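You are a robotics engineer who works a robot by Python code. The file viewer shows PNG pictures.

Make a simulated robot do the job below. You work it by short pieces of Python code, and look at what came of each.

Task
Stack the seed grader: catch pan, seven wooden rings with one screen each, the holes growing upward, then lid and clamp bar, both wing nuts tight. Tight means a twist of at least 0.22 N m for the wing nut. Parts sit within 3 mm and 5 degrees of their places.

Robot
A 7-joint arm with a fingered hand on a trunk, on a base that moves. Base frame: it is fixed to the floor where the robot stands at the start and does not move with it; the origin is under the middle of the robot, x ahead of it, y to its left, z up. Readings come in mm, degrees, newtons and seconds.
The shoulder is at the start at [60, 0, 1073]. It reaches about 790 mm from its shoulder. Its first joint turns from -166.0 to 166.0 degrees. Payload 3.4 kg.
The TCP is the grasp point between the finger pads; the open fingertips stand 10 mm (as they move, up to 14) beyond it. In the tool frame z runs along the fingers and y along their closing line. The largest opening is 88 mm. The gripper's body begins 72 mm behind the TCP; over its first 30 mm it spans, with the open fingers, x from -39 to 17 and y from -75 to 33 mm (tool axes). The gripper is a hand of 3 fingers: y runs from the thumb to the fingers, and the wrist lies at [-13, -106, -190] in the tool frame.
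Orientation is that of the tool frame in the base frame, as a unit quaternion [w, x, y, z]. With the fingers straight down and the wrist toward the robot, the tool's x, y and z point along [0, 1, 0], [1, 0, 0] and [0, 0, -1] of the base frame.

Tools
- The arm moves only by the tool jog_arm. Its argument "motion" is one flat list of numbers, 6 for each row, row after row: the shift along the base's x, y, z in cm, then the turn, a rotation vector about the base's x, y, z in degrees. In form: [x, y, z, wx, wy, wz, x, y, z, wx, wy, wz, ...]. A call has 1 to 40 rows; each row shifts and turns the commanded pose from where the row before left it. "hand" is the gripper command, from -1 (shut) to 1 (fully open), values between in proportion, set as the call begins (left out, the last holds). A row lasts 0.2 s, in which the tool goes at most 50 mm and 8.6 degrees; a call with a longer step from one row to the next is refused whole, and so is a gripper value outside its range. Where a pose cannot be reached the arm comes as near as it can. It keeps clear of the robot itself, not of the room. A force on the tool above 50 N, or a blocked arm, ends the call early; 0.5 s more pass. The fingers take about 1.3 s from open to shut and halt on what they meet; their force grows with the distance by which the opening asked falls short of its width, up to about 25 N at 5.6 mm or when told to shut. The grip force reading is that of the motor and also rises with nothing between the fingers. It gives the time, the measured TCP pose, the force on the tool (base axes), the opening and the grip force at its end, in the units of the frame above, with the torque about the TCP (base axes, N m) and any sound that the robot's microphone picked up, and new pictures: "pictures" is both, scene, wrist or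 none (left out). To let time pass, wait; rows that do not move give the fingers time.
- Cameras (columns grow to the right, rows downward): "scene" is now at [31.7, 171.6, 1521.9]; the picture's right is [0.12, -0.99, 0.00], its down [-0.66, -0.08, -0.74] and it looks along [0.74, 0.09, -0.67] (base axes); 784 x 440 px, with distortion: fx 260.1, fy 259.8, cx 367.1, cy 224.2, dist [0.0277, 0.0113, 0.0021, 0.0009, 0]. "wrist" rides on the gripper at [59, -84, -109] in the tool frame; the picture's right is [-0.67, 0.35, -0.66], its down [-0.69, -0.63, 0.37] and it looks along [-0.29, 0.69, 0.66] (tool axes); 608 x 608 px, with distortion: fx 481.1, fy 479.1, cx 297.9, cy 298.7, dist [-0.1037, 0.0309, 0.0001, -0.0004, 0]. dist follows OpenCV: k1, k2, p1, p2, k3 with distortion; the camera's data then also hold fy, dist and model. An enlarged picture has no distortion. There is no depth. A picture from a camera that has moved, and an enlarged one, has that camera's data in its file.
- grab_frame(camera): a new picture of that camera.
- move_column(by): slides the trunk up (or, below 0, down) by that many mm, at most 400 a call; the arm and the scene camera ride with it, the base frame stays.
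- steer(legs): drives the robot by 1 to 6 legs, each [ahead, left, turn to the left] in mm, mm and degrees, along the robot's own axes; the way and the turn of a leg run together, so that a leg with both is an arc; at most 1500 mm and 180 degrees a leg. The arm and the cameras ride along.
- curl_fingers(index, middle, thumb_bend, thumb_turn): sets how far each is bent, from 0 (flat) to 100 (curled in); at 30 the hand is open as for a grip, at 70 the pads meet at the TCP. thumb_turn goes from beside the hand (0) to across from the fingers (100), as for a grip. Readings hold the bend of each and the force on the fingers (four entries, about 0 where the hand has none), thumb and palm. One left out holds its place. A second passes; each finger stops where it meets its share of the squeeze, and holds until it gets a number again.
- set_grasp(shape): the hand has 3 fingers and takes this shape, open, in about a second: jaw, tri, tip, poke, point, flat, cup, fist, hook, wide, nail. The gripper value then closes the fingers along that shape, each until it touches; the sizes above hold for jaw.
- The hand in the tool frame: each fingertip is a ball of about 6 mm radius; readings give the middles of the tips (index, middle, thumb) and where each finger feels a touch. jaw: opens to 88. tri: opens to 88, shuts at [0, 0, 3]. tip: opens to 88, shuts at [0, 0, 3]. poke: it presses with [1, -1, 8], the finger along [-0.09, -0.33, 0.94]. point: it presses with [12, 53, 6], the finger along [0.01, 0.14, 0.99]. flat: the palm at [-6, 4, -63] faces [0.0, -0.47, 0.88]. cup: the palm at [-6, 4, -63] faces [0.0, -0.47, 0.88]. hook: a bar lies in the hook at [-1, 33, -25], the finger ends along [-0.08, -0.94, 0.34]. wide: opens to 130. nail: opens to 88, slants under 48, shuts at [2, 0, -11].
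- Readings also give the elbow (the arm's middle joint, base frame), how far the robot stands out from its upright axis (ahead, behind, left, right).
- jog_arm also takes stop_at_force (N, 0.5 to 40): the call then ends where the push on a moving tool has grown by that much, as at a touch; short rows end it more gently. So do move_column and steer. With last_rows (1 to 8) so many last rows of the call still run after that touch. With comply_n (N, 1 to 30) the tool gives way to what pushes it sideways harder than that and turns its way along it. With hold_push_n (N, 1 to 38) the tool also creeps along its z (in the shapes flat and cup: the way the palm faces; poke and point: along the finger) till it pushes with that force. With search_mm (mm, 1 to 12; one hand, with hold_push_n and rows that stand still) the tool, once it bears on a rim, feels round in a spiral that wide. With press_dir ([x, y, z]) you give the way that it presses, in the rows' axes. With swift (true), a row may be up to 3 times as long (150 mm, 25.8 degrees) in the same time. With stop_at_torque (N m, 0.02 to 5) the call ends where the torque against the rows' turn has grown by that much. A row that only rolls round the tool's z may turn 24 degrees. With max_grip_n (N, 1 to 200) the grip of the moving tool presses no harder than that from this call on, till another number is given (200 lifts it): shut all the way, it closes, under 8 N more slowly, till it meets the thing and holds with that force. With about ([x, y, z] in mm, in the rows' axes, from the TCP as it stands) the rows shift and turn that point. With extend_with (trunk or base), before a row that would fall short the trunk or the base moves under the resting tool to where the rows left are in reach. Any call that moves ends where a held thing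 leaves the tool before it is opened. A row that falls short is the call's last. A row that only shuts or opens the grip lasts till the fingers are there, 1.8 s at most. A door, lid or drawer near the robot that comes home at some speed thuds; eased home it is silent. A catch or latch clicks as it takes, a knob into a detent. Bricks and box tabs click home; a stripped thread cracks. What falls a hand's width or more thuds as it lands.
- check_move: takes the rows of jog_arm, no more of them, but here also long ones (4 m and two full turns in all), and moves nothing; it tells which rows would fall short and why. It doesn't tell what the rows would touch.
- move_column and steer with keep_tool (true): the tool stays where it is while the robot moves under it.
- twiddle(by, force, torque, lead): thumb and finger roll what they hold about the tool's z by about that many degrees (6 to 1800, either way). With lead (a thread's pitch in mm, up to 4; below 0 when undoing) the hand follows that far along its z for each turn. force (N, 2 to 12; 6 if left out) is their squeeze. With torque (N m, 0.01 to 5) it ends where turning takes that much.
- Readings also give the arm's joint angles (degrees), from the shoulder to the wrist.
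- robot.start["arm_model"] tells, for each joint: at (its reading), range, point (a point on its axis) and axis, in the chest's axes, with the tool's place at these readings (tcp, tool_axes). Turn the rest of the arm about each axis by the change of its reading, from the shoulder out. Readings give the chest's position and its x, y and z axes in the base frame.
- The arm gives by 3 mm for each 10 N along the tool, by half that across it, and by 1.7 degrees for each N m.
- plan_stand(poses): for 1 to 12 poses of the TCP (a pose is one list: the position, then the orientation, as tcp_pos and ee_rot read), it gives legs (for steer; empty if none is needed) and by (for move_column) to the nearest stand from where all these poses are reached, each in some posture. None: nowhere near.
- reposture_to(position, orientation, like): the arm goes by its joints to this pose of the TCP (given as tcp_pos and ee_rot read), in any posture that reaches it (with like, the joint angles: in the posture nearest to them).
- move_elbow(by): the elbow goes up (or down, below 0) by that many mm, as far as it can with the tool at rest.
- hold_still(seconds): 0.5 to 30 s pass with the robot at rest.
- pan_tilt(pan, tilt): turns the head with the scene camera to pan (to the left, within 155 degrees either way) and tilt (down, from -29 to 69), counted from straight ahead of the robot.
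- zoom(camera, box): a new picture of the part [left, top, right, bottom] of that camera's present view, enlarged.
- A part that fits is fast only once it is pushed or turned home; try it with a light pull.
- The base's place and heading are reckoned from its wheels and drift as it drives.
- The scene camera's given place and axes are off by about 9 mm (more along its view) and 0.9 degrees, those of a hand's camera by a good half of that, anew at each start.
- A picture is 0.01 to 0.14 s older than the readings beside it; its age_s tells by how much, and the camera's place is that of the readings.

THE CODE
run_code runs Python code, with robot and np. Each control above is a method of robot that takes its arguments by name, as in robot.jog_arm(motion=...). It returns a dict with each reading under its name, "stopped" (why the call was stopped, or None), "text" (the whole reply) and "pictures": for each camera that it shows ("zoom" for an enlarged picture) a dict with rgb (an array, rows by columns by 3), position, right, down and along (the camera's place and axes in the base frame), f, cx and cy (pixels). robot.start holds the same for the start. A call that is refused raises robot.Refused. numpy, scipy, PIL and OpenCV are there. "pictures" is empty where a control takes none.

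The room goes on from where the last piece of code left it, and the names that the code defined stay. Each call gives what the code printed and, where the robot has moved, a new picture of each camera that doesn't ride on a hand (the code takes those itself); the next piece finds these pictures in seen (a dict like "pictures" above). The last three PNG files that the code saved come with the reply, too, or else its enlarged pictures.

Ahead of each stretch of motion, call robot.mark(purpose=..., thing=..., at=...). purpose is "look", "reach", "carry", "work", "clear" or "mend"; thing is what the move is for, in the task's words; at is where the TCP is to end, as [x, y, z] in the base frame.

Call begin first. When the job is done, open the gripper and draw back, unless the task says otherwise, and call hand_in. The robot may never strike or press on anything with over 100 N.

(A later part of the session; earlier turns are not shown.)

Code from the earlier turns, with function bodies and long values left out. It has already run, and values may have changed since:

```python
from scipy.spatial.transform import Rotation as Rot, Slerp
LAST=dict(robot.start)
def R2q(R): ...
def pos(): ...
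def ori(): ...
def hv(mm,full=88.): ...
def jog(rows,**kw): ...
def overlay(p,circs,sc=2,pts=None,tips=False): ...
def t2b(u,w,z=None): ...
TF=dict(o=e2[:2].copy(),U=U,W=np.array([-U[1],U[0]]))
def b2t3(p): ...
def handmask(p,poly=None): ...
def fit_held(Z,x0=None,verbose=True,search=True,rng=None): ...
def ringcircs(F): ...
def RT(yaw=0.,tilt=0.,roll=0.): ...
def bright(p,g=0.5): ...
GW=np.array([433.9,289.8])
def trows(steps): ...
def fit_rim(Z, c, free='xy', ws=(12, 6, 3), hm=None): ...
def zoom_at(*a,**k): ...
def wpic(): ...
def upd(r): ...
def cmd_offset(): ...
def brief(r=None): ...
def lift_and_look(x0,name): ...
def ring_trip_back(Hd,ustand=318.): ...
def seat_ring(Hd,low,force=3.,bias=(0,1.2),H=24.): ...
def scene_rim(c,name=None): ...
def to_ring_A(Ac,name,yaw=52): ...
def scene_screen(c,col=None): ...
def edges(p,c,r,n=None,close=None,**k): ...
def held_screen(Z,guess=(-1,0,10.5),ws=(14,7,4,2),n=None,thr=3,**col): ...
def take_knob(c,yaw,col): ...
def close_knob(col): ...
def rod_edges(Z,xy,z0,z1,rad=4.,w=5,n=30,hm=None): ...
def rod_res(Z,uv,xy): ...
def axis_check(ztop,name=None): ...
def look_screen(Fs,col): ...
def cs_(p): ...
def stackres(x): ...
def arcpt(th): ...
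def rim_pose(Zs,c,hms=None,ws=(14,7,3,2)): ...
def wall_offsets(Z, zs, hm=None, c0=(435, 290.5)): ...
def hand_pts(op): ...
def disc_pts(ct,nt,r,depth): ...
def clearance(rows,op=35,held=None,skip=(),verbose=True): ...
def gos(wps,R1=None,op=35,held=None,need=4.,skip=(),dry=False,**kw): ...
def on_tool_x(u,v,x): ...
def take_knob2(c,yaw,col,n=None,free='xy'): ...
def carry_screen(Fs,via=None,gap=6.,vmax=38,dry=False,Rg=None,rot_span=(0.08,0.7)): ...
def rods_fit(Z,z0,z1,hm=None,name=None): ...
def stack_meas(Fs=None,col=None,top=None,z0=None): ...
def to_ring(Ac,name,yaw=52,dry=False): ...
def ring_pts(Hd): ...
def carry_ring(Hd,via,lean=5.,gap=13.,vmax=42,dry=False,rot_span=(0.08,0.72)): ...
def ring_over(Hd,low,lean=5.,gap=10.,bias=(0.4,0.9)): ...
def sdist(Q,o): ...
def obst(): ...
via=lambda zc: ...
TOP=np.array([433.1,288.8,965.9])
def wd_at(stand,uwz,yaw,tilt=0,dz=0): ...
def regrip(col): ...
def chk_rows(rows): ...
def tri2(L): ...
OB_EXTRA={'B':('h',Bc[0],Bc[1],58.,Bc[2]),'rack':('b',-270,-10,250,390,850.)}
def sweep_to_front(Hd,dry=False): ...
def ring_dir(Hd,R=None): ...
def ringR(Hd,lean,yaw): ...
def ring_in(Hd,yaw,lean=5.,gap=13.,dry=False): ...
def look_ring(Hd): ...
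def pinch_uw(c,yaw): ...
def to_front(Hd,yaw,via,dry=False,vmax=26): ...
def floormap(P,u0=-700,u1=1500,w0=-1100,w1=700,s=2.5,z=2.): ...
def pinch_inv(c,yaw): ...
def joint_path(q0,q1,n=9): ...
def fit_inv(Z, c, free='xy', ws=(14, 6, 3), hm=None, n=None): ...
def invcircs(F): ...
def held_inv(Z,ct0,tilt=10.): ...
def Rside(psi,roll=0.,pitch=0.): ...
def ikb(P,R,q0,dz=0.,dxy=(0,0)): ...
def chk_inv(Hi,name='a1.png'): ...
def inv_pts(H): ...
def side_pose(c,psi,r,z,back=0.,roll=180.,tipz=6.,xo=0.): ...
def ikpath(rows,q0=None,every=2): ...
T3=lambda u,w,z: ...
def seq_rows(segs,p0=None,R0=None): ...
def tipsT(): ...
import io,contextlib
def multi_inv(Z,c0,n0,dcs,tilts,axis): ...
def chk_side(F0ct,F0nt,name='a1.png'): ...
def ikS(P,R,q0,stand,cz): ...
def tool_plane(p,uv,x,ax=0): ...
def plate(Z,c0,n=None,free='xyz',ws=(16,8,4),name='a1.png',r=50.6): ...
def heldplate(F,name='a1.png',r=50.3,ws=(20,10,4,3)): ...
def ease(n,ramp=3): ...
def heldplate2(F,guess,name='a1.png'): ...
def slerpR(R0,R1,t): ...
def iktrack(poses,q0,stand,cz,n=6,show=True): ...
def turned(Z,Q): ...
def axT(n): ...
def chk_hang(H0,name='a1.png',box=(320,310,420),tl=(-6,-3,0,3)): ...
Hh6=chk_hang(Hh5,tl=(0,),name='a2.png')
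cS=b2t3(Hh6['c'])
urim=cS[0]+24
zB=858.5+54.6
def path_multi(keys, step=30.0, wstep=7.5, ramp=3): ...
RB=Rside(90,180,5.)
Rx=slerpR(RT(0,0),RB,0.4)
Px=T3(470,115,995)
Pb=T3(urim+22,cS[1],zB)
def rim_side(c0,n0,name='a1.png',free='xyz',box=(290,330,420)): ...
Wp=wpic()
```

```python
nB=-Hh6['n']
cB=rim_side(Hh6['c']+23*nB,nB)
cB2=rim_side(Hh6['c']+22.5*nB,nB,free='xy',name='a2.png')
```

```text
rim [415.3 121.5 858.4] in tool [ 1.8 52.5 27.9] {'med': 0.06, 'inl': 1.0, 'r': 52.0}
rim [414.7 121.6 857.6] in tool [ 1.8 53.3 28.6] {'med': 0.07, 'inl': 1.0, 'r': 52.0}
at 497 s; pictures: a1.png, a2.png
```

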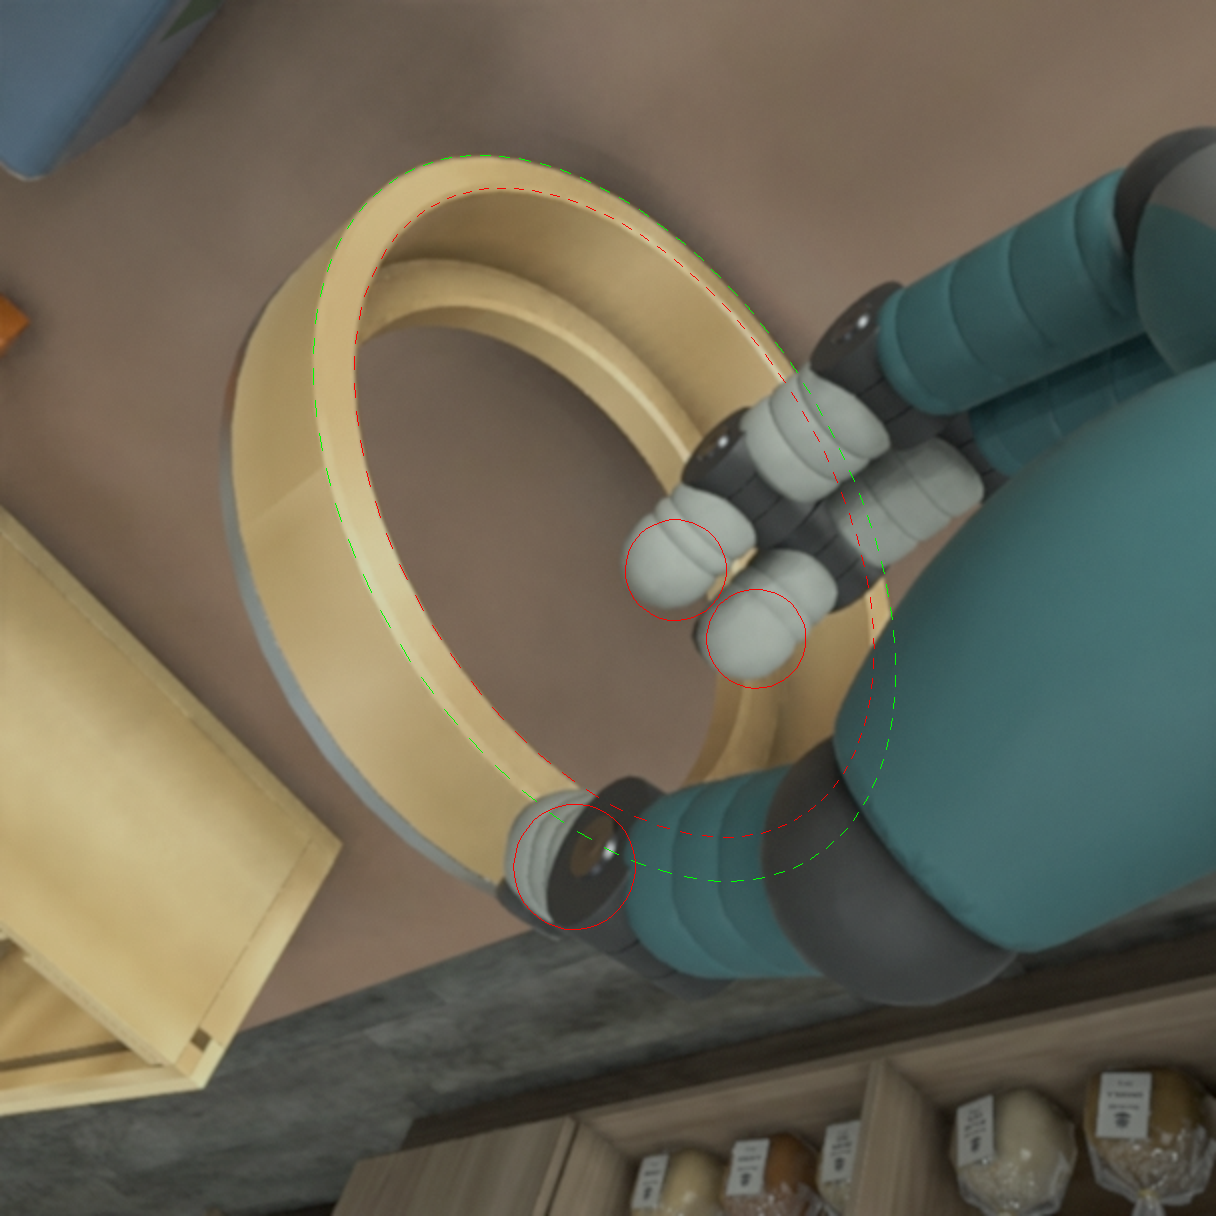

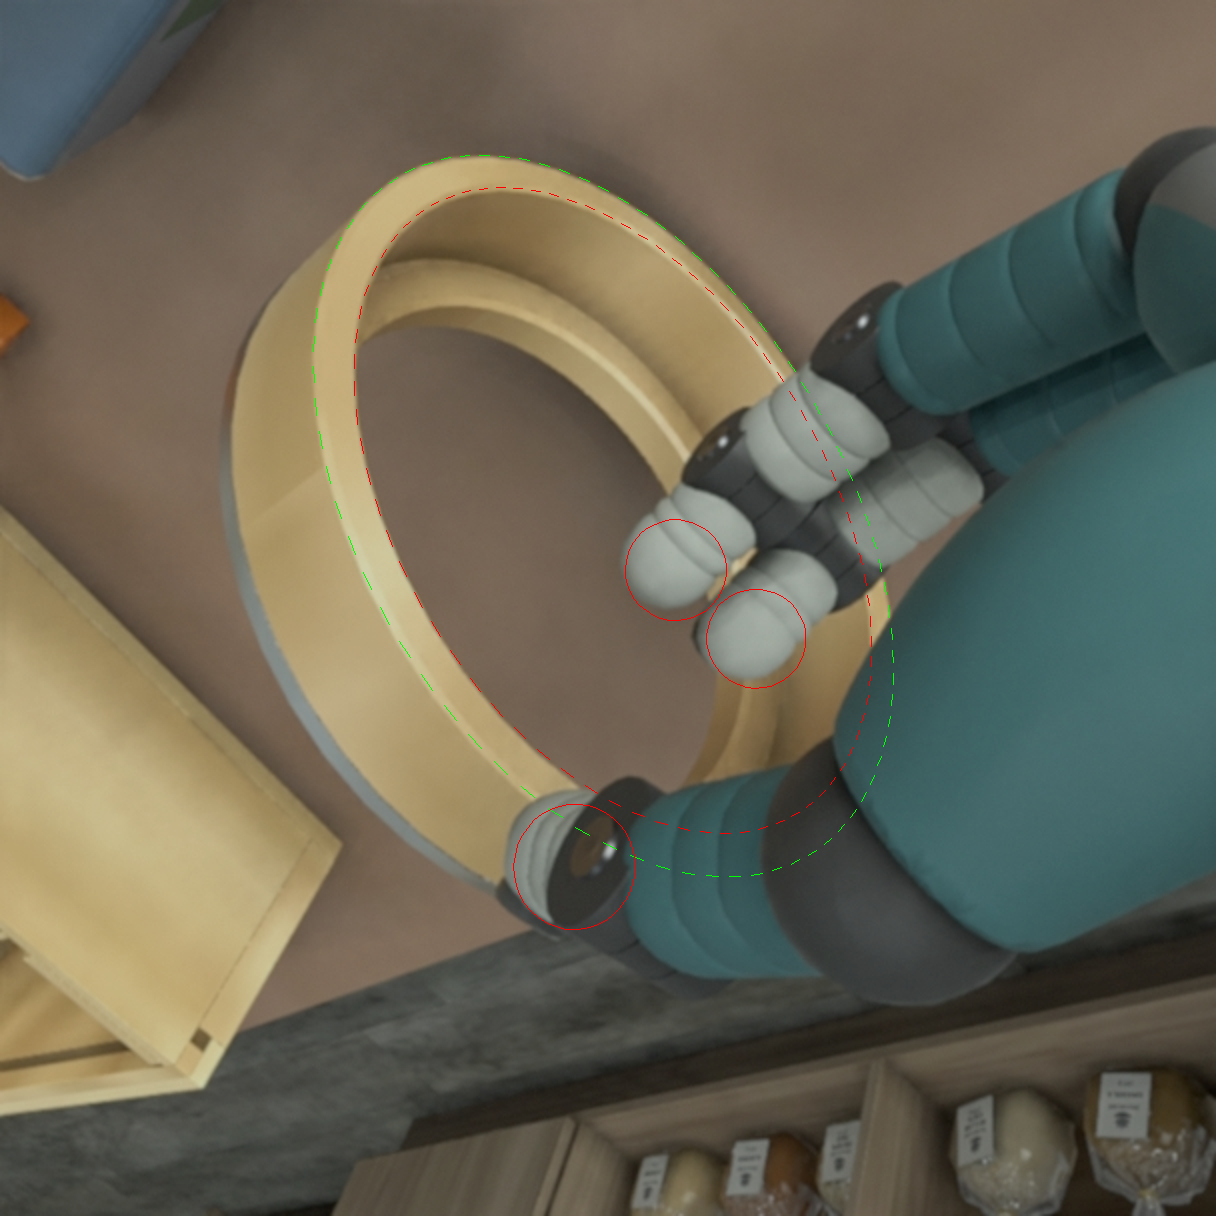

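```python
tgt=T3(408.6,121.3,912.7); d=tgt-(pos()+cmd_offset())
r=jog([np.r_[d*f/10,0,0,0] for f in (0.2,0.3,0.28,0.15,0.07)],hand=hv(24,130)); brief(); print(LAST['fingertips'])
cB3=rim_side(cB,nB,box=(320,300,420))
print('depth',(cB3-pos())@nB,'radial',pos()[2]-cB3[2])
```

```text
t 498.8 tcp [409.1 120.  912.4] cmd-true [-0.7  1.5  0.3] F [-0.3  0.3 -0.2] open 26.1 grip 0.0 [0.1, 0.1, 0.0] q [37, 52, 5, 80, 35, 81, 42] 
[[4.8, 18.5, 3.2], [-8.7, 18.1, 3.4], [-0.4, -18.4, 1.8]]
rim [414.6 120.6 856.7] in tool [ 0.8 56.  -0.8] {'med': 0.05, 'inl': 1.0, 'r': 52.0}
depth 5.284448345818472 radial 55.71407103936531
at 499 s; pictures: scene, a1.png
```

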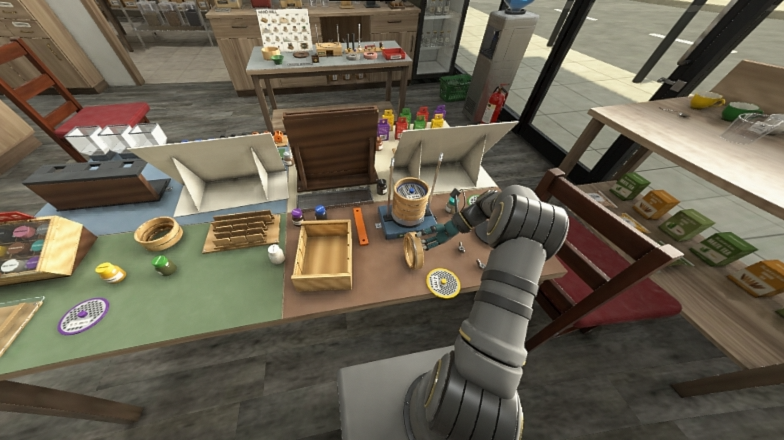

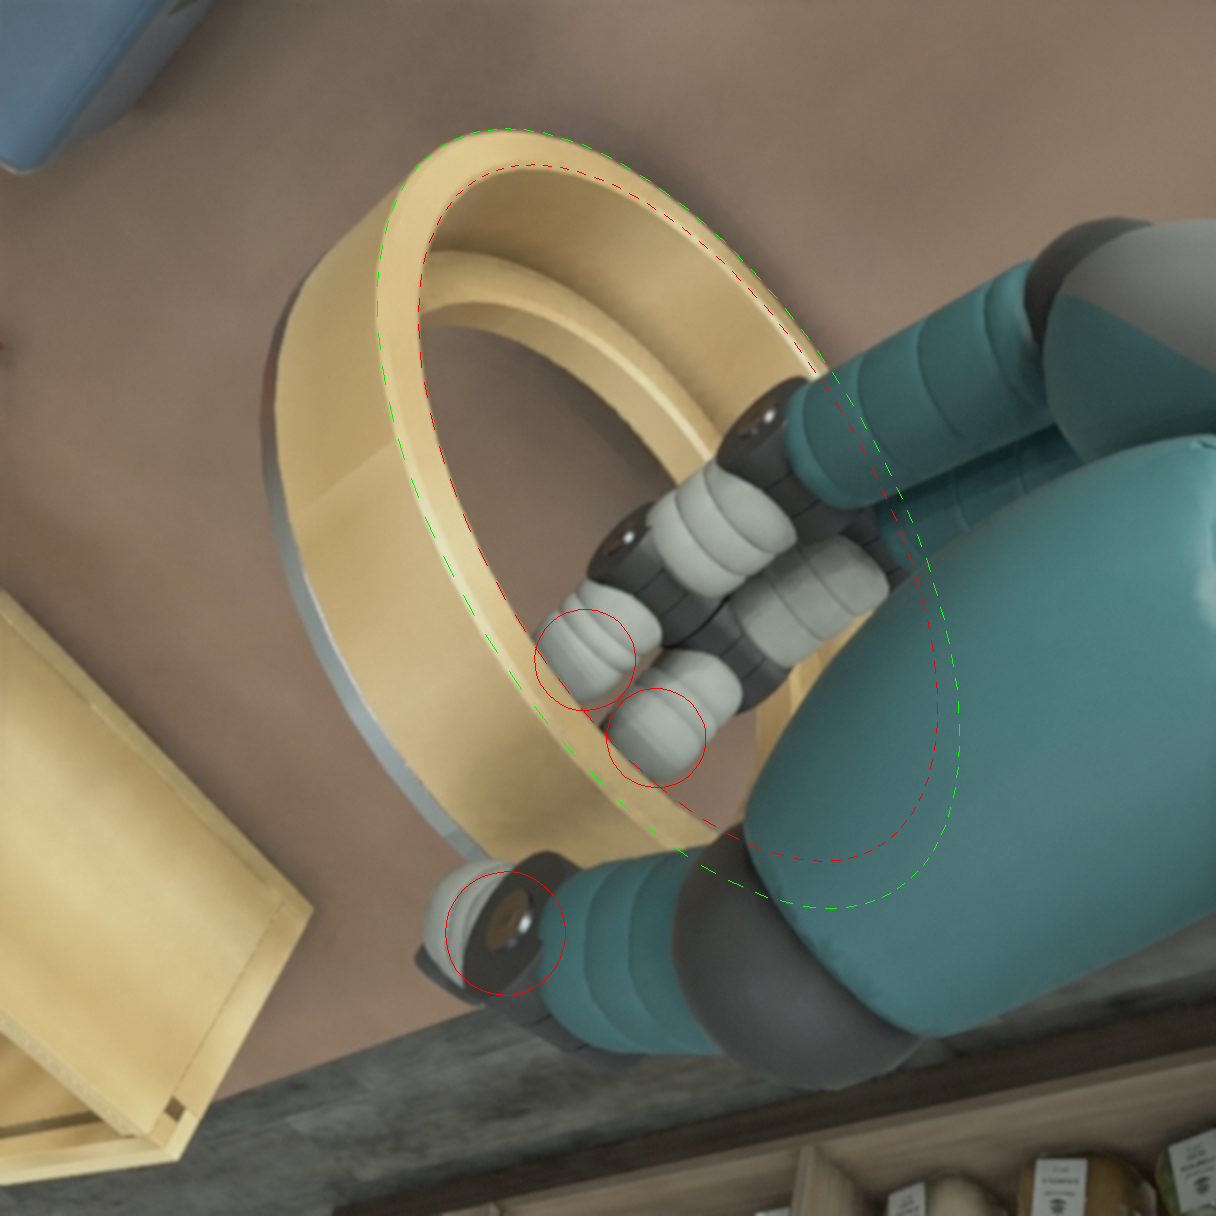

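```python
jog(trows([(-1.5,0,-0.6)])); jog([[0]*6]*2,hand=-1,max_grip_n=20); brief(); print(LAST['fingertips'])
robot.mark(purpose='carry',thing='wooden ring 5',at=[float(x) for x in t2b(GW[0],GW[1]-55,TOP[2]+18)])
jog(trows([(0,0,3),(0,0,6),(0,0,3)])); brief(); print(LAST['fingertips'])
Z=zoom_at('wrist',300,320,400); H=fit_held(Z,[0,5,0,9.5,0,0],rng=(9,6,3)); overlay(bright(Z,.8),ringcircs(H),pts=H['pts'],tips=True).save('a1.png'); print(H['ct'],H['nt'])
```

```text
t 501.4 tcp [408.3 121.8 911.6] cmd-true [-1.4 -0.3  1.1] F [ 0.3  0.2 -0.3] open 2.5 grip 20.0 [13.1, 6.8, 18.1] q [37, 52, 6, 80, 35, 81, 42] 
   >> mean force: [0.1, -0.15, -0.12] / touch: [[6.0, 1.0, 3.3], [-10.6, 2.0, 3.4], [1.2, -5.0, 2.2]]
[[5.7, 4.3, 3.2], [-8.4, 5.2, 3.3], [1.0, -7.6, 1.1]]
t 502.5 tcp [407.  120.6 922.8] cmd-true [0.  0.8 1.9] F [ 0.2 -0.2 -0.7] open 2.5 grip 20.4 [12.7, 6.4, 18.0] q [37, 50, 6, 80, 35, 82, 42] 
   >> touch: [[6.0, 1.4, 2.8], [-11.0, 1.7, 3.0], [1.8, -4.5, 3.0]]
[[5.7, 4.3, 3.2], [-7.7, 5.1, 3.3], [1.0, -7.6, 1.1]]
held: yaw -4.3 tilt 4.9 roll -0.3 depth 9.2 slack -0.6 -0.0 | table c [413.5  123.48 868.81] lean u,w [57.29  0.45] med 0.27 N 186
[ 3.12 54.31 -1.8 ] [ 0.01  0.08 -1.  ]
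at 502 s; pictures: scene, a1.png
```

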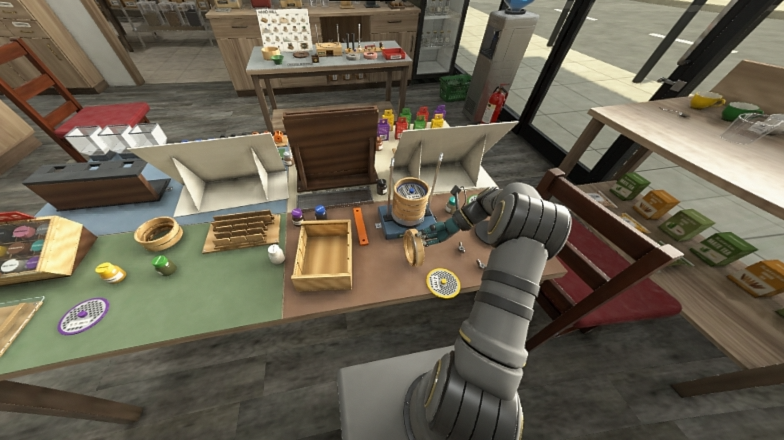

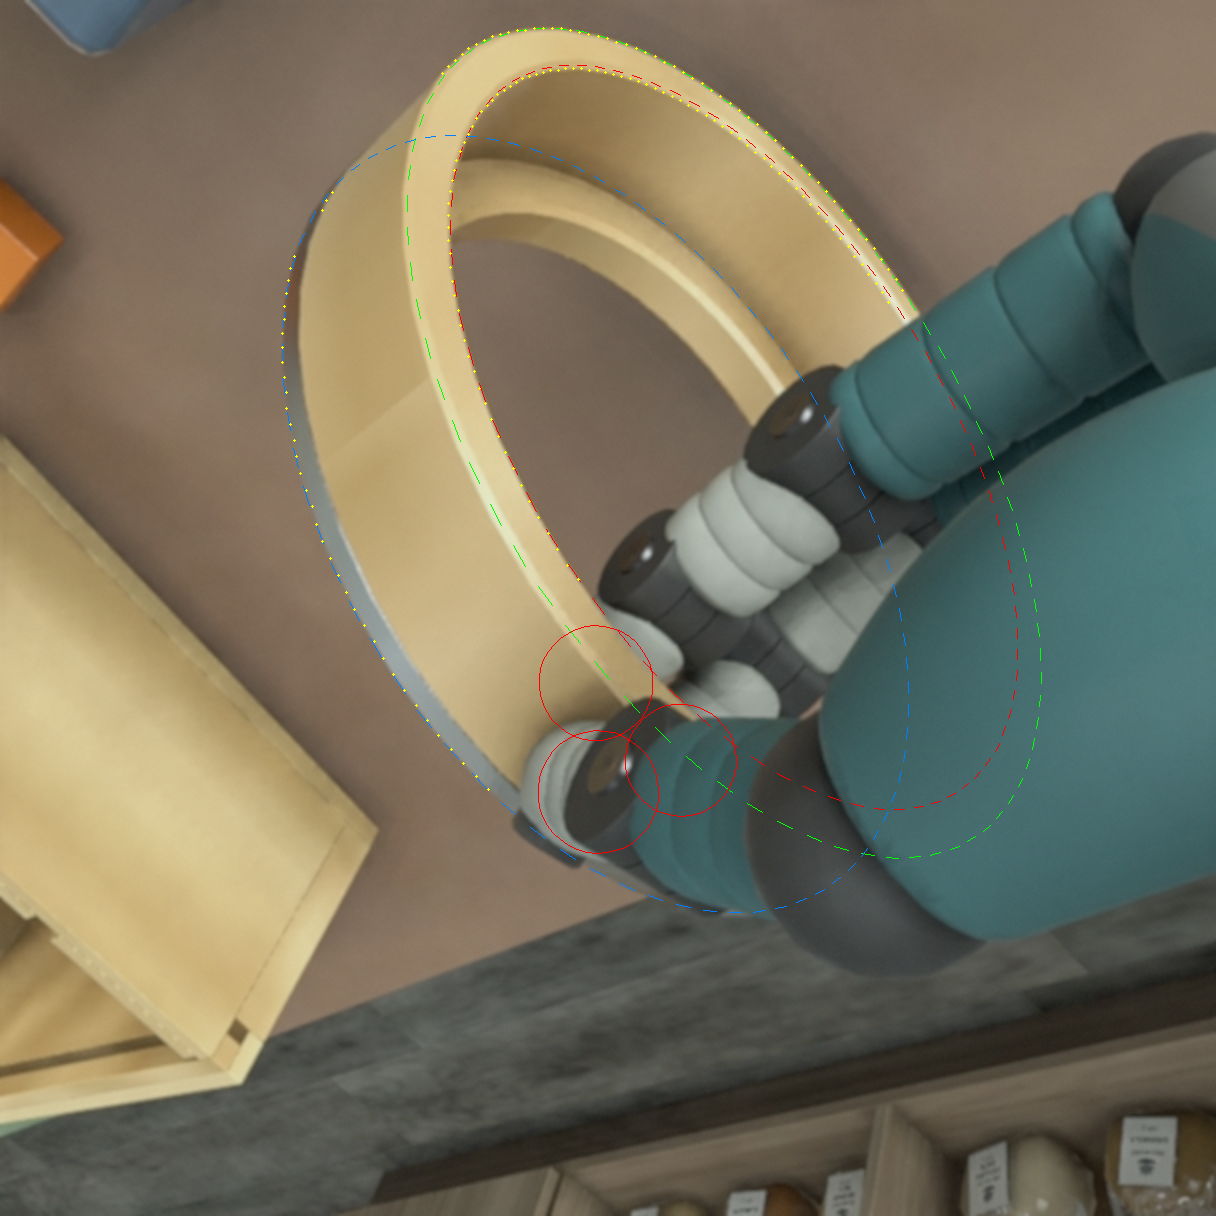

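```python
OB_EXTRA.pop('ring5',None)
print(Rot.from_matrix(RT(-90,85)@RB.T).magnitude())
keys=[]
for f,(u,w,z) in zip((0.25,0.5,0.75,1.0),((409,114,950),(414,110,980),(423,113,1005),(431,122,1020))):
    keys.append((T3(u,w,z),RT(-90*(1-f)**1.0,85+(-10-85)*f)))
rows=path_multi(keys,step=20,wstep=5.0,ramp=4); print(len(rows),chk_rows(rows).split('\n')[0]); c=clearance(rows,op=4,held=ring_pts(H)); ikpath(rows,every=5)
assert c>8 and 'every row' in chk_rows(rows)
r=jog(rows); brief(); print(LAST['fingertips'])
Z=zoom_at('wrist',320,340,420); H2=fit_held2(Z,[H['x'][0],11,0,9.3,0,0],rng=(9,8,6)); overlay(bright(Z,.8),ringcircs(H2),pts=H2['pts'],tips=True).save('a1.png'); print(H2['ct'],H2['nt'])
```

```text
1.2276156489239672e-16
30 every row is in reach
clearance (30 rows): stack 10.9 (row 23, pt 108), table 12.0 (row 0, pt 106)
0 [407. 121. 926.] [40, 50, 10, 81, 31, 80, 44] err 0.0 wrist [ 585.  112. 1050.] elbow [ 462. -119. 1221.]
5 [408. 116. 942.] [42, 45, 22, 79, 10, 78, 47] err 0.0 wrist [ 547.  138. 1108.] elbow [ 454. -130. 1239.]
10 [411. 112. 962.] [37, 35, 23, 84, -3, 73, 42] err 0.0 wrist [ 490.  142. 1163.] elbow [ 421. -143. 1272.]
15 [415. 111. 984.] [34, 23, 23, 95, -11, 61, 33] err 0.0 wrist [ 439.  114. 1200.] elbow [ 388. -176. 1305.]
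20 [ 422.  113. 1002.] [38, 10, 25, 109, -12, 42, 19] err 0.0 wrist [ 416.   63. 1214.] elbow [ 360. -222. 1329.]
25 [ 428.  119. 1014.] [47, 0, 28, 122, 20, 22, -27] err 0.0 wrist [ 428.    8. 1202.] elbow [ 337. -258. 1338.]
29 [ 431.  122. 1020.] [47, -2, 24, 127, 61, 20, -75] err 0.0 wrist [ 444.  -15. 1188.] elbow [ 333. -266. 1339.]
t 509.0 tcp [ 430.3  122.2 1018.7] cmd-true [ 0.6 -0.6  1. ] F [-0.3 -0.8 -0.7] open 2.0 grip 19.9 [12.0, 6.3, 17.8] q [26, -1, 2, 127, 61, 20, -76] 
   >> touch: [[5.9, 1.3, 2.9], [-9.4, 1.4, 1.8], [1.2, -4.3, 1.9]]
[[5.7, 4.3, 3.2], [-7.7, 5.1, 3.3], [1.0, -7.6, 1.1]]
held: yaw -5.2 tilt 10.9 roll -0.7 depth 8.8 slack 0.1 0.0 | table c [ 426.4   177.21 1024.02] lean u,w [-0.37  0.64] med 0.18 N 180
[ 4.07 55.05  4.5 ] [ 0.01  0.19 -0.98]
at 509 s; pictures: scene, a1.png
```

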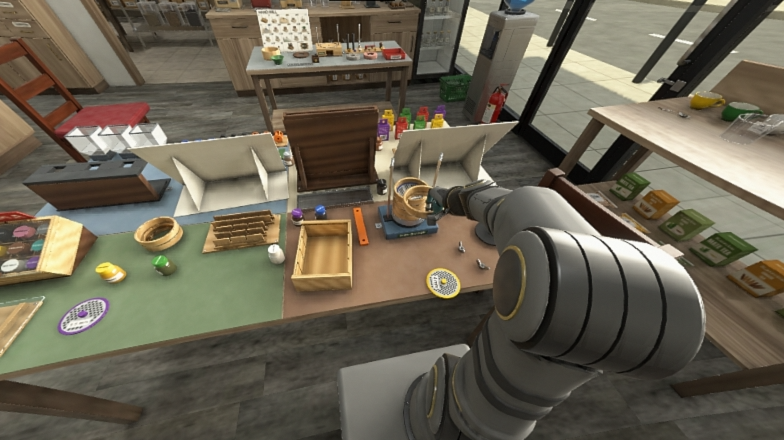

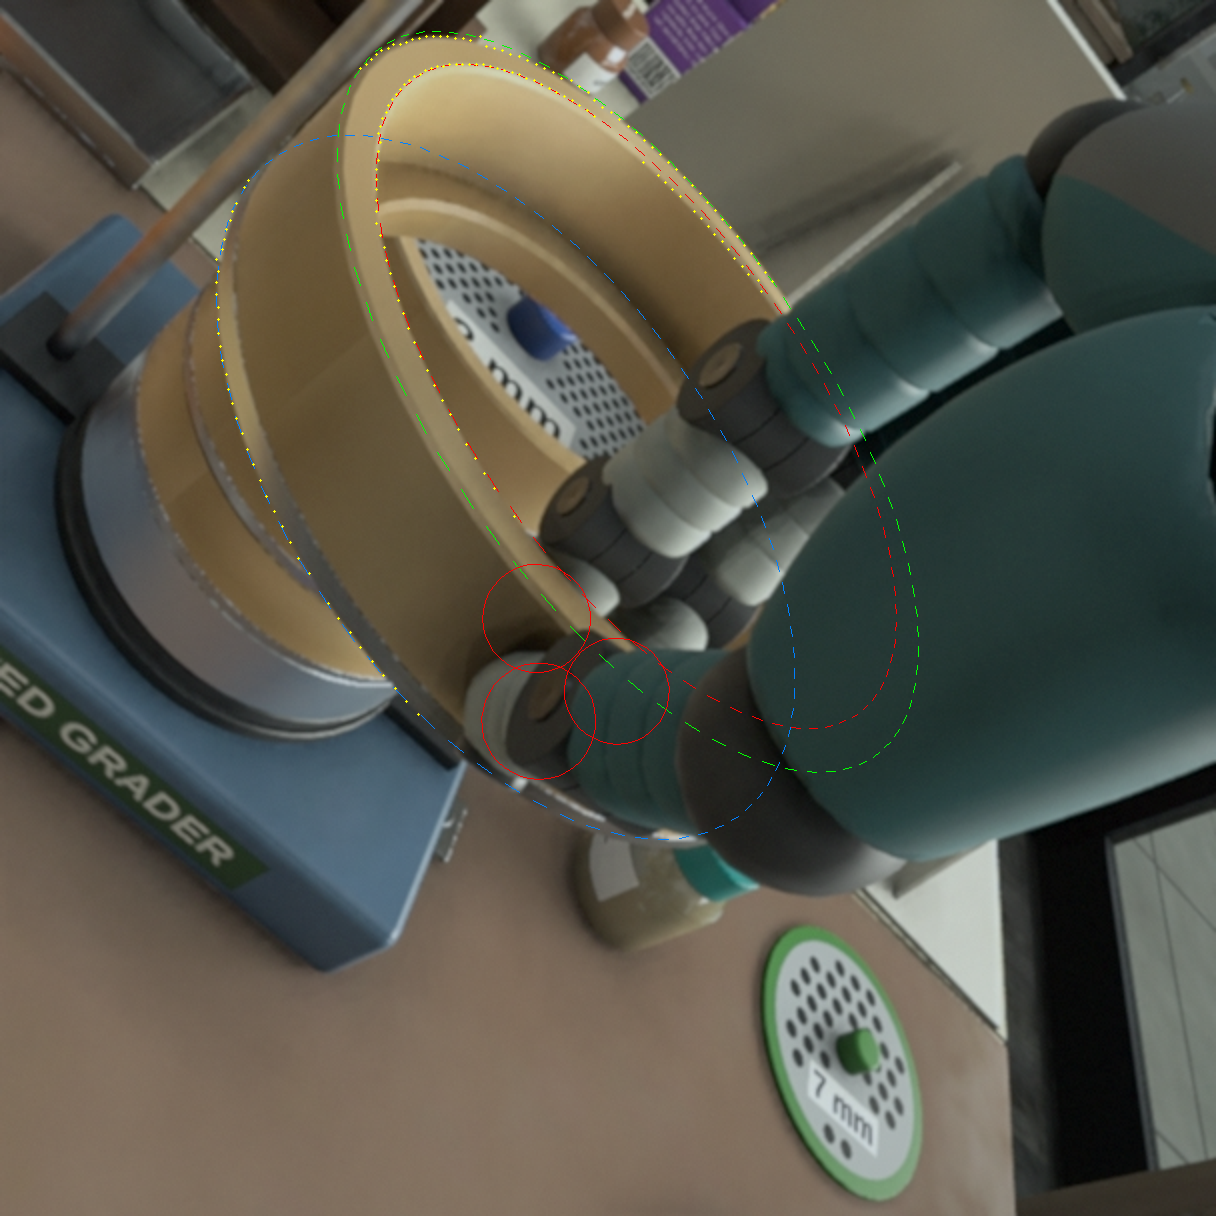

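```python
print(TOP,GW)
r=ring_in(H2,0.); brief(); print(LAST['fingertips'])
H3,Fb=look_ring(H2); print('held',b2t3(H3['c']),'below',b2t3(Fb['c']),'diff',b2t3(H3['c'])-b2t3(Fb['c']))
```

```text
[433.1 288.8 965.9] [433.9 289.8]
clearance (9 rows): stack 8.7 (row 8, pt 142), rodL 11.2 (row 8, pt 43), rodR 12.3 (row 8, pt 97)
t 511.2 tcp [ 436.   235.8 1006.4] cmd-true [ 1.3 -0.9  0.4] F [-0.1  0.1 -0.5] open 1.7 grip 20.0 [12.2, 5.1, 17.3] q [17, 23, 0, 96, 32, 23, -43] 
   >> touch: [[6.0, 1.6, 3.2], [-9.9, 0.3, 1.6], [2.1, -5.0, 2.2]]
[[5.1, 3.6, 2.9], [-10.9, 3.9, 2.0], [1.4, -8.6, 1.9]]
held: yaw 3.9 tilt 11.6 roll -0.6 depth 9.3 slack -1.4 0.0 | table c [ 440.46  289.74 1007.42] lean u,w [-0.57  5.84] med 0.22 N 183
below [434.47 288.59 965.9 ] med 0.09 inl 1.00 N 59
held [ 440.46  289.74 1007.42] below [434.47 288.59 965.9 ] diff [ 5.99  1.15 41.52]
at 511 s; pictures: scene, a1.png
```

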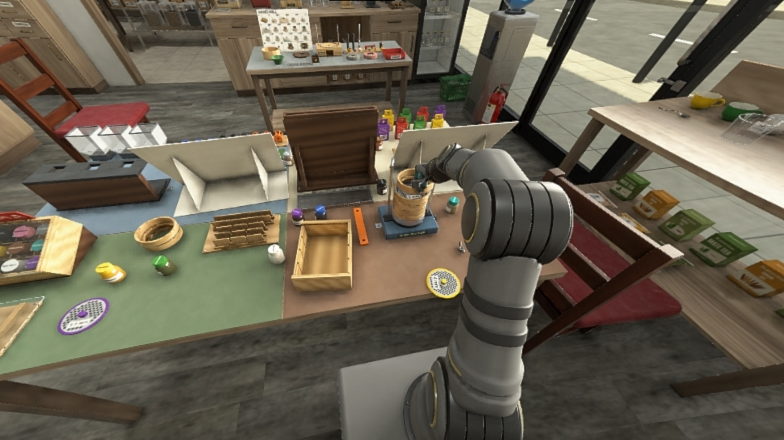

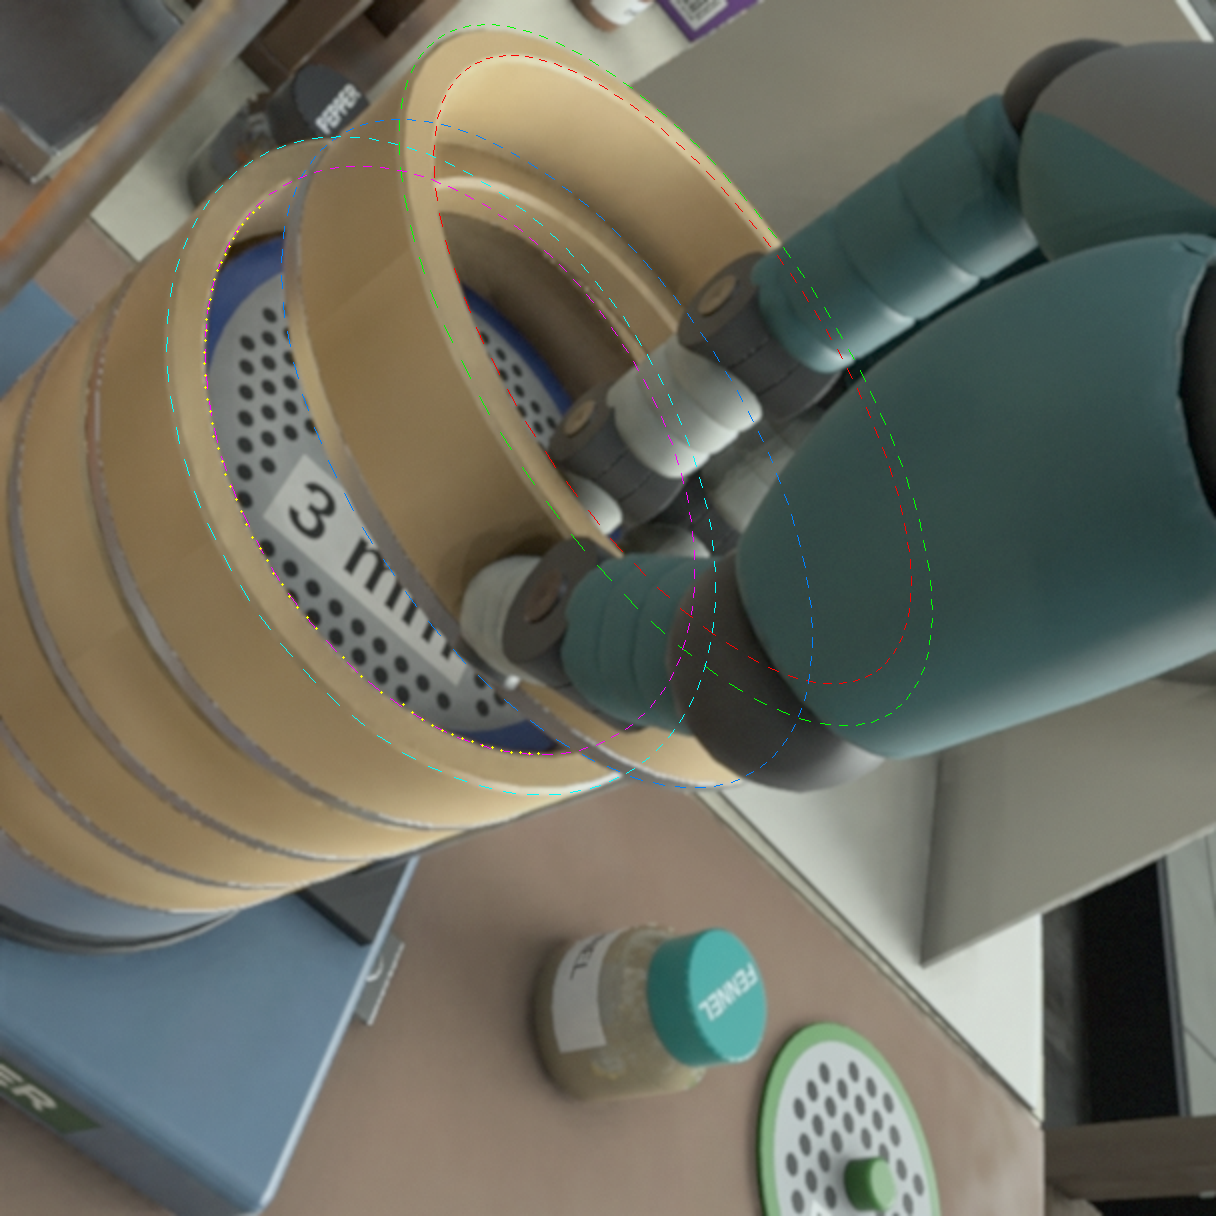

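```python
low=b2t3(Fb['c'])
ring_over(H3,low,lean=5.5,gap=11.); print(LAST['fingertips'])
H4,Fb=look_ring(H3); print('held',b2t3(H4['c']),'below',b2t3(Fb['c']),'diff',b2t3(H4['c'])-b2t3(Fb['c']))
```

```text
t 512.2 tcp [ 430.7  237.4 1004.1] cmd-true [-0.5 -1.1  0.4] F [-0.1  0.2 -0.8] open 1.6 grip 19.7 [12.4, 5.6, 18.1] q [17, 23, 0, 96, 32, 22, -42] 
   >> touch: [[6.0, 2.4, 3.6], [-9.9, 0.7, 1.9], [0.8, -5.3, 1.7]]
[[5.1, 3.6, 2.9], [-10.9, 3.9, 2.0], [1.4, -8.6, 1.9]]
held: yaw 3.0 tilt 11.8 roll -0.3 depth 9.2 slack -1.3 0.0 | table c [ 434.32  291.45 1004.82] lean u,w [0.28 5.96] med 0.24 N 178
below [435.02 289.65 965.9 ] med 0.06 inl 1.00 N 52
held [ 434.32  291.45 1004.82] below [435.02 289.65 965.9 ] diff [-0.71  1.8  38.92]
at 512 s; pictures: scene, a1.png
```

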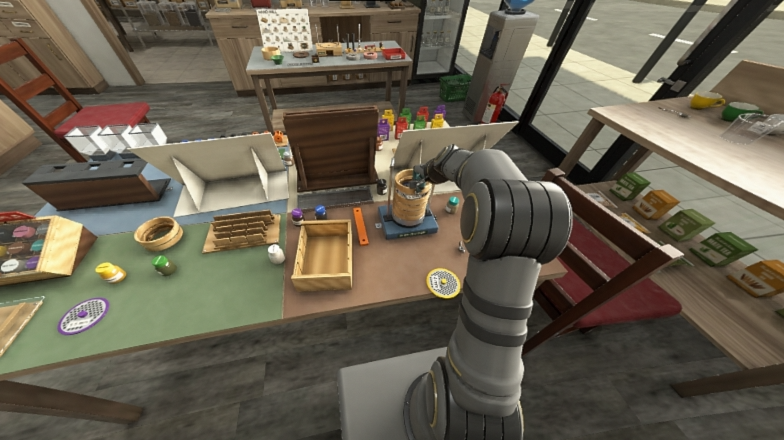

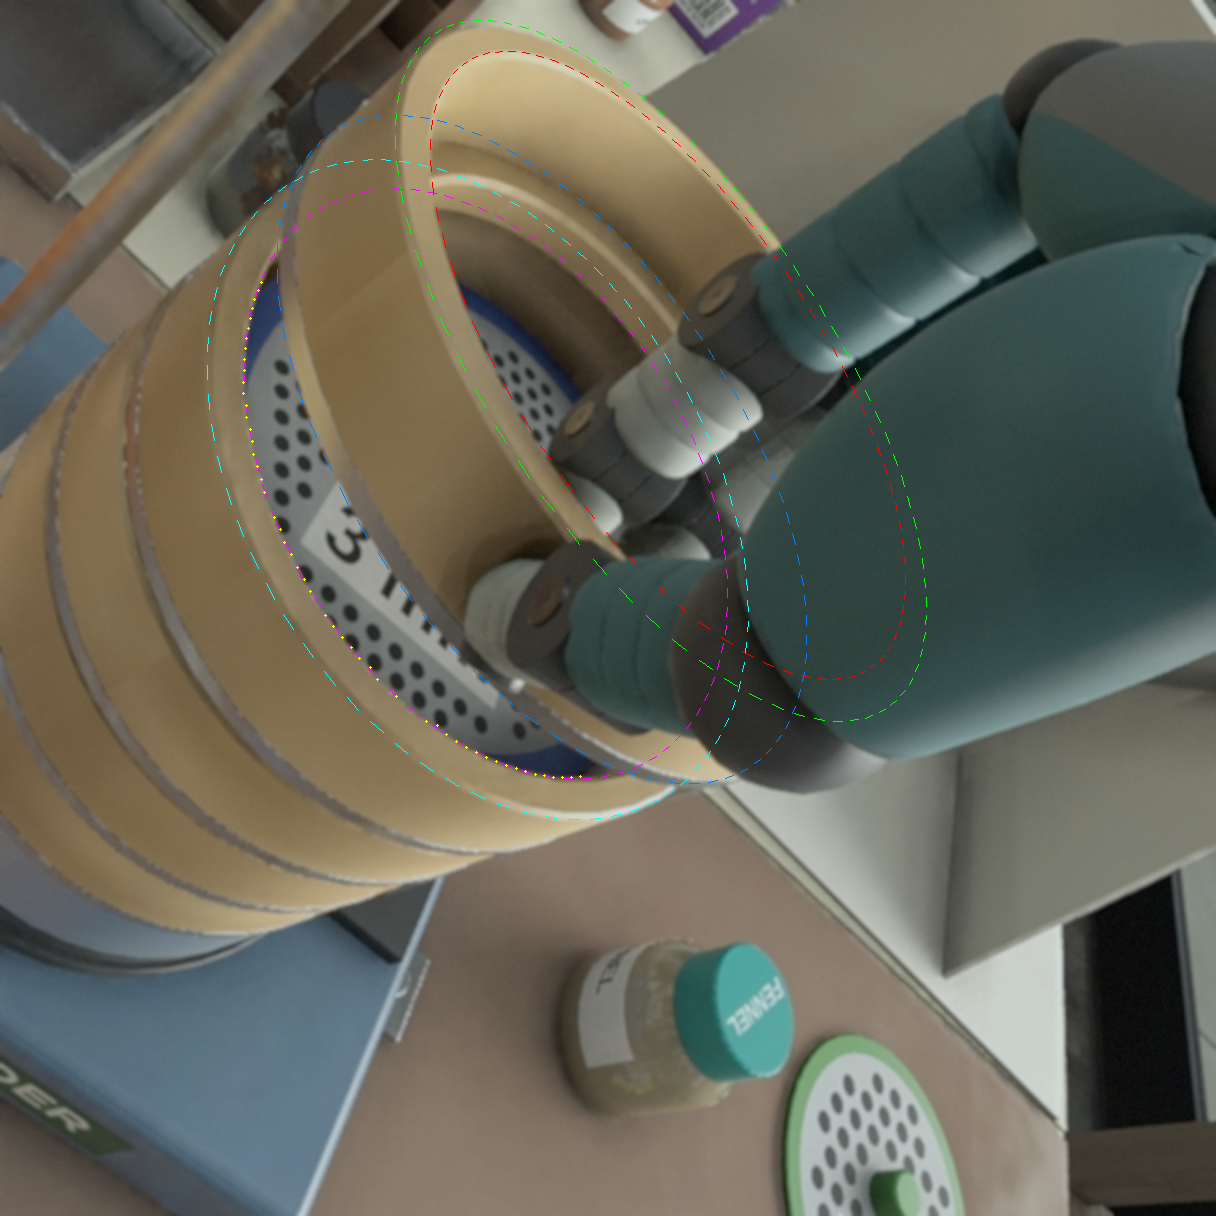

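```python
low=b2t3(Fb['c']); Hm=dict(H4); Hm['c']=H4['c']+np.r_[0.4*TF['U'],0]
H5=seat_ring(Hm,low,force=3.,bias=(0,1.0)); print(LAST['fingertips'])
```

```text
t 515.0 tcp [430.9 237.1 983.5] cmd-true [ 0.1 -0.  -0.3] F [-0.6  1.   1.8] open 1.7 grip 19.7 [12.7, 5.7, 18.1] q [19, 25, 3, 97, 35, 19, -46] | stopped
   >> touch: [[5.5, 1.7, 3.4], [-10.2, 0.4, 2.6], [-0.8, -4.8, 2.4]] / stopped in row 10
miss [-0.21 -0.2   0.09]
held: yaw 0.3 tilt 6.1 roll -0.4 depth 9.1 slack -1.1 0.0 | table c [432.04 290.84 989.77] lean u,w [0.28 0.01] med 0.20 N 175
against its place [-2.98  1.18 -0.13]
[[5.1, 3.6, 2.9], [-9.9, 3.3, 2.9], [0.9, -8.1, 1.5]]
at 515 s; pictures: scene, a2.png
```

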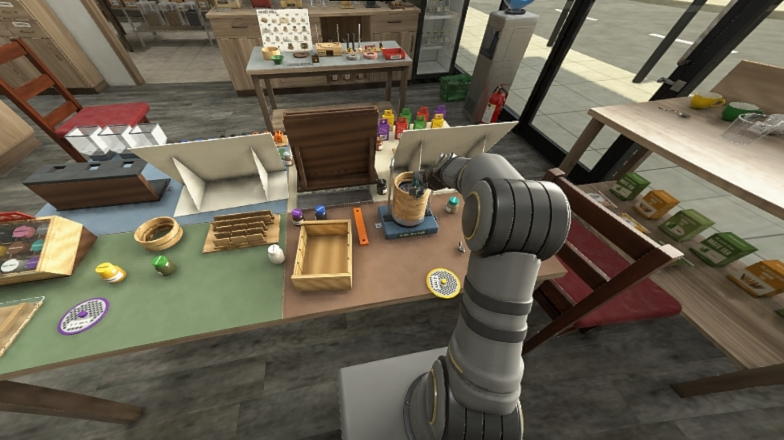

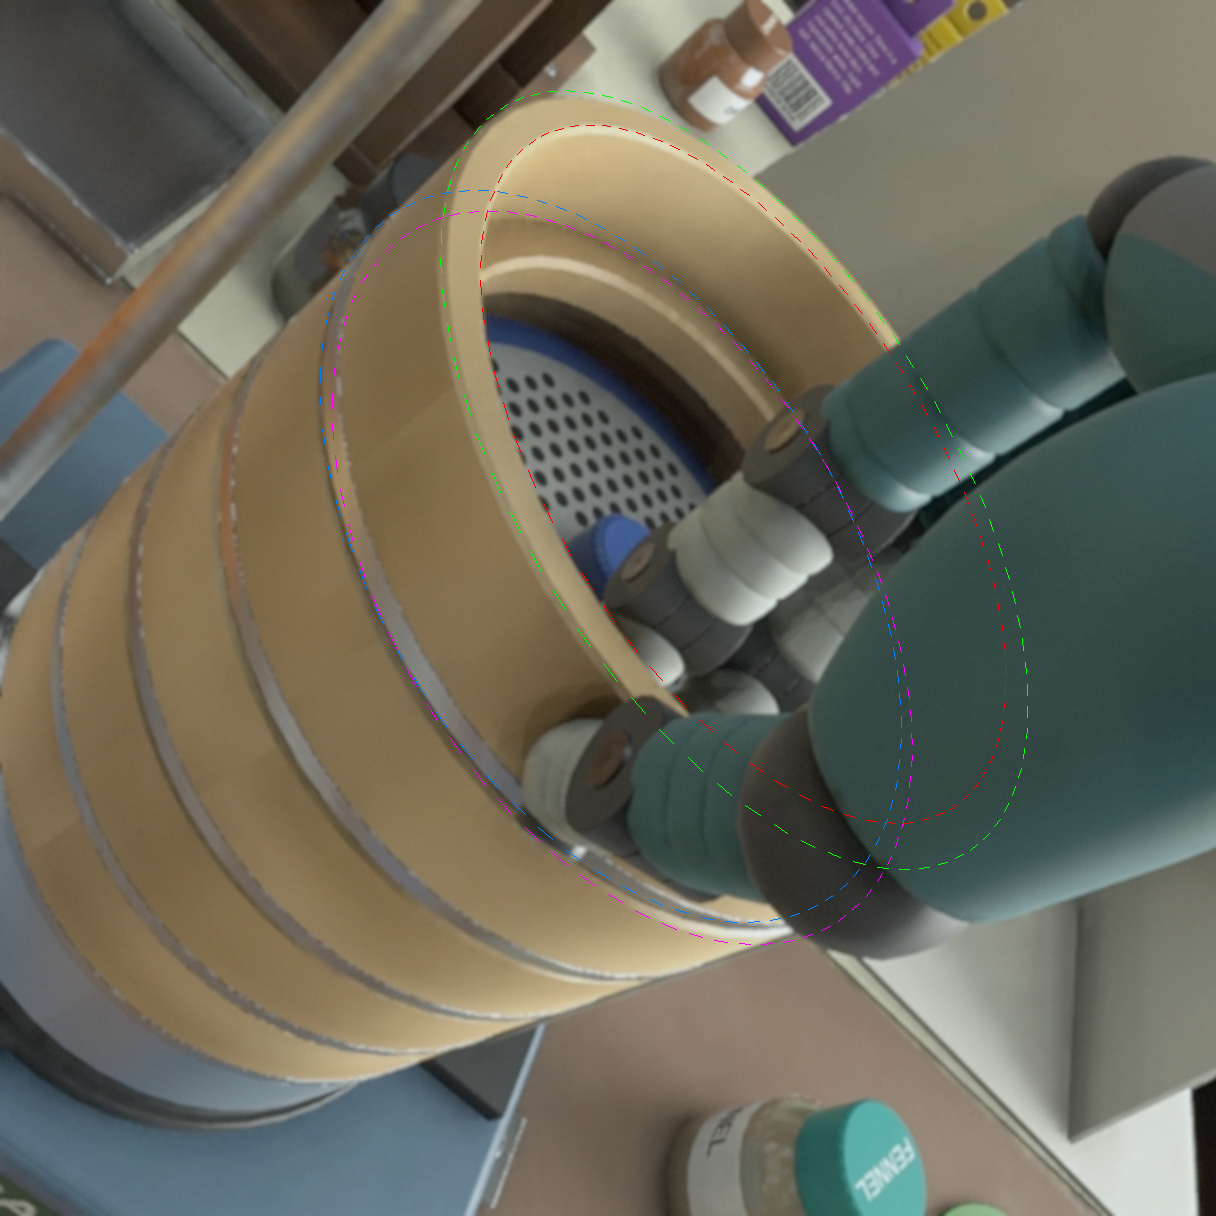

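```python
jog(trows([(1.0,-0.4,0.2),(0.8,-0.3,0.2)])); brief()
Z=zoom_at('wrist',300,320,420); H6=fit_held2(Z,H5['x'],rng=(4.5,2,3)); overlay(bright(Z,.7),ringcircs(H6)).save('a2.png')
```

```text
t 515.5 tcp [431.1 237.4 982.3] cmd-true [ 1.5 -1.   1.6] F [-0.2  0.3  1.8] open 1.7 grip 20.3 [12.5, 5.9, 18.4] q [19, 25, 3, 97, 35, 19, -46] 
   >> touch: [[4.6, 1.4, 3.2], [-10.1, 0.8, 1.9], [0.5, -5.1, 2.3]]
held: yaw 0.5 tilt 6.1 roll -0.7 depth 9.7 slack -2.1 0.0 | table c [432.43 290.17 989.01] lean u,w [0.01 0.13] med 0.18 N 169
at 516 s; pictures: scene, a2.png
```

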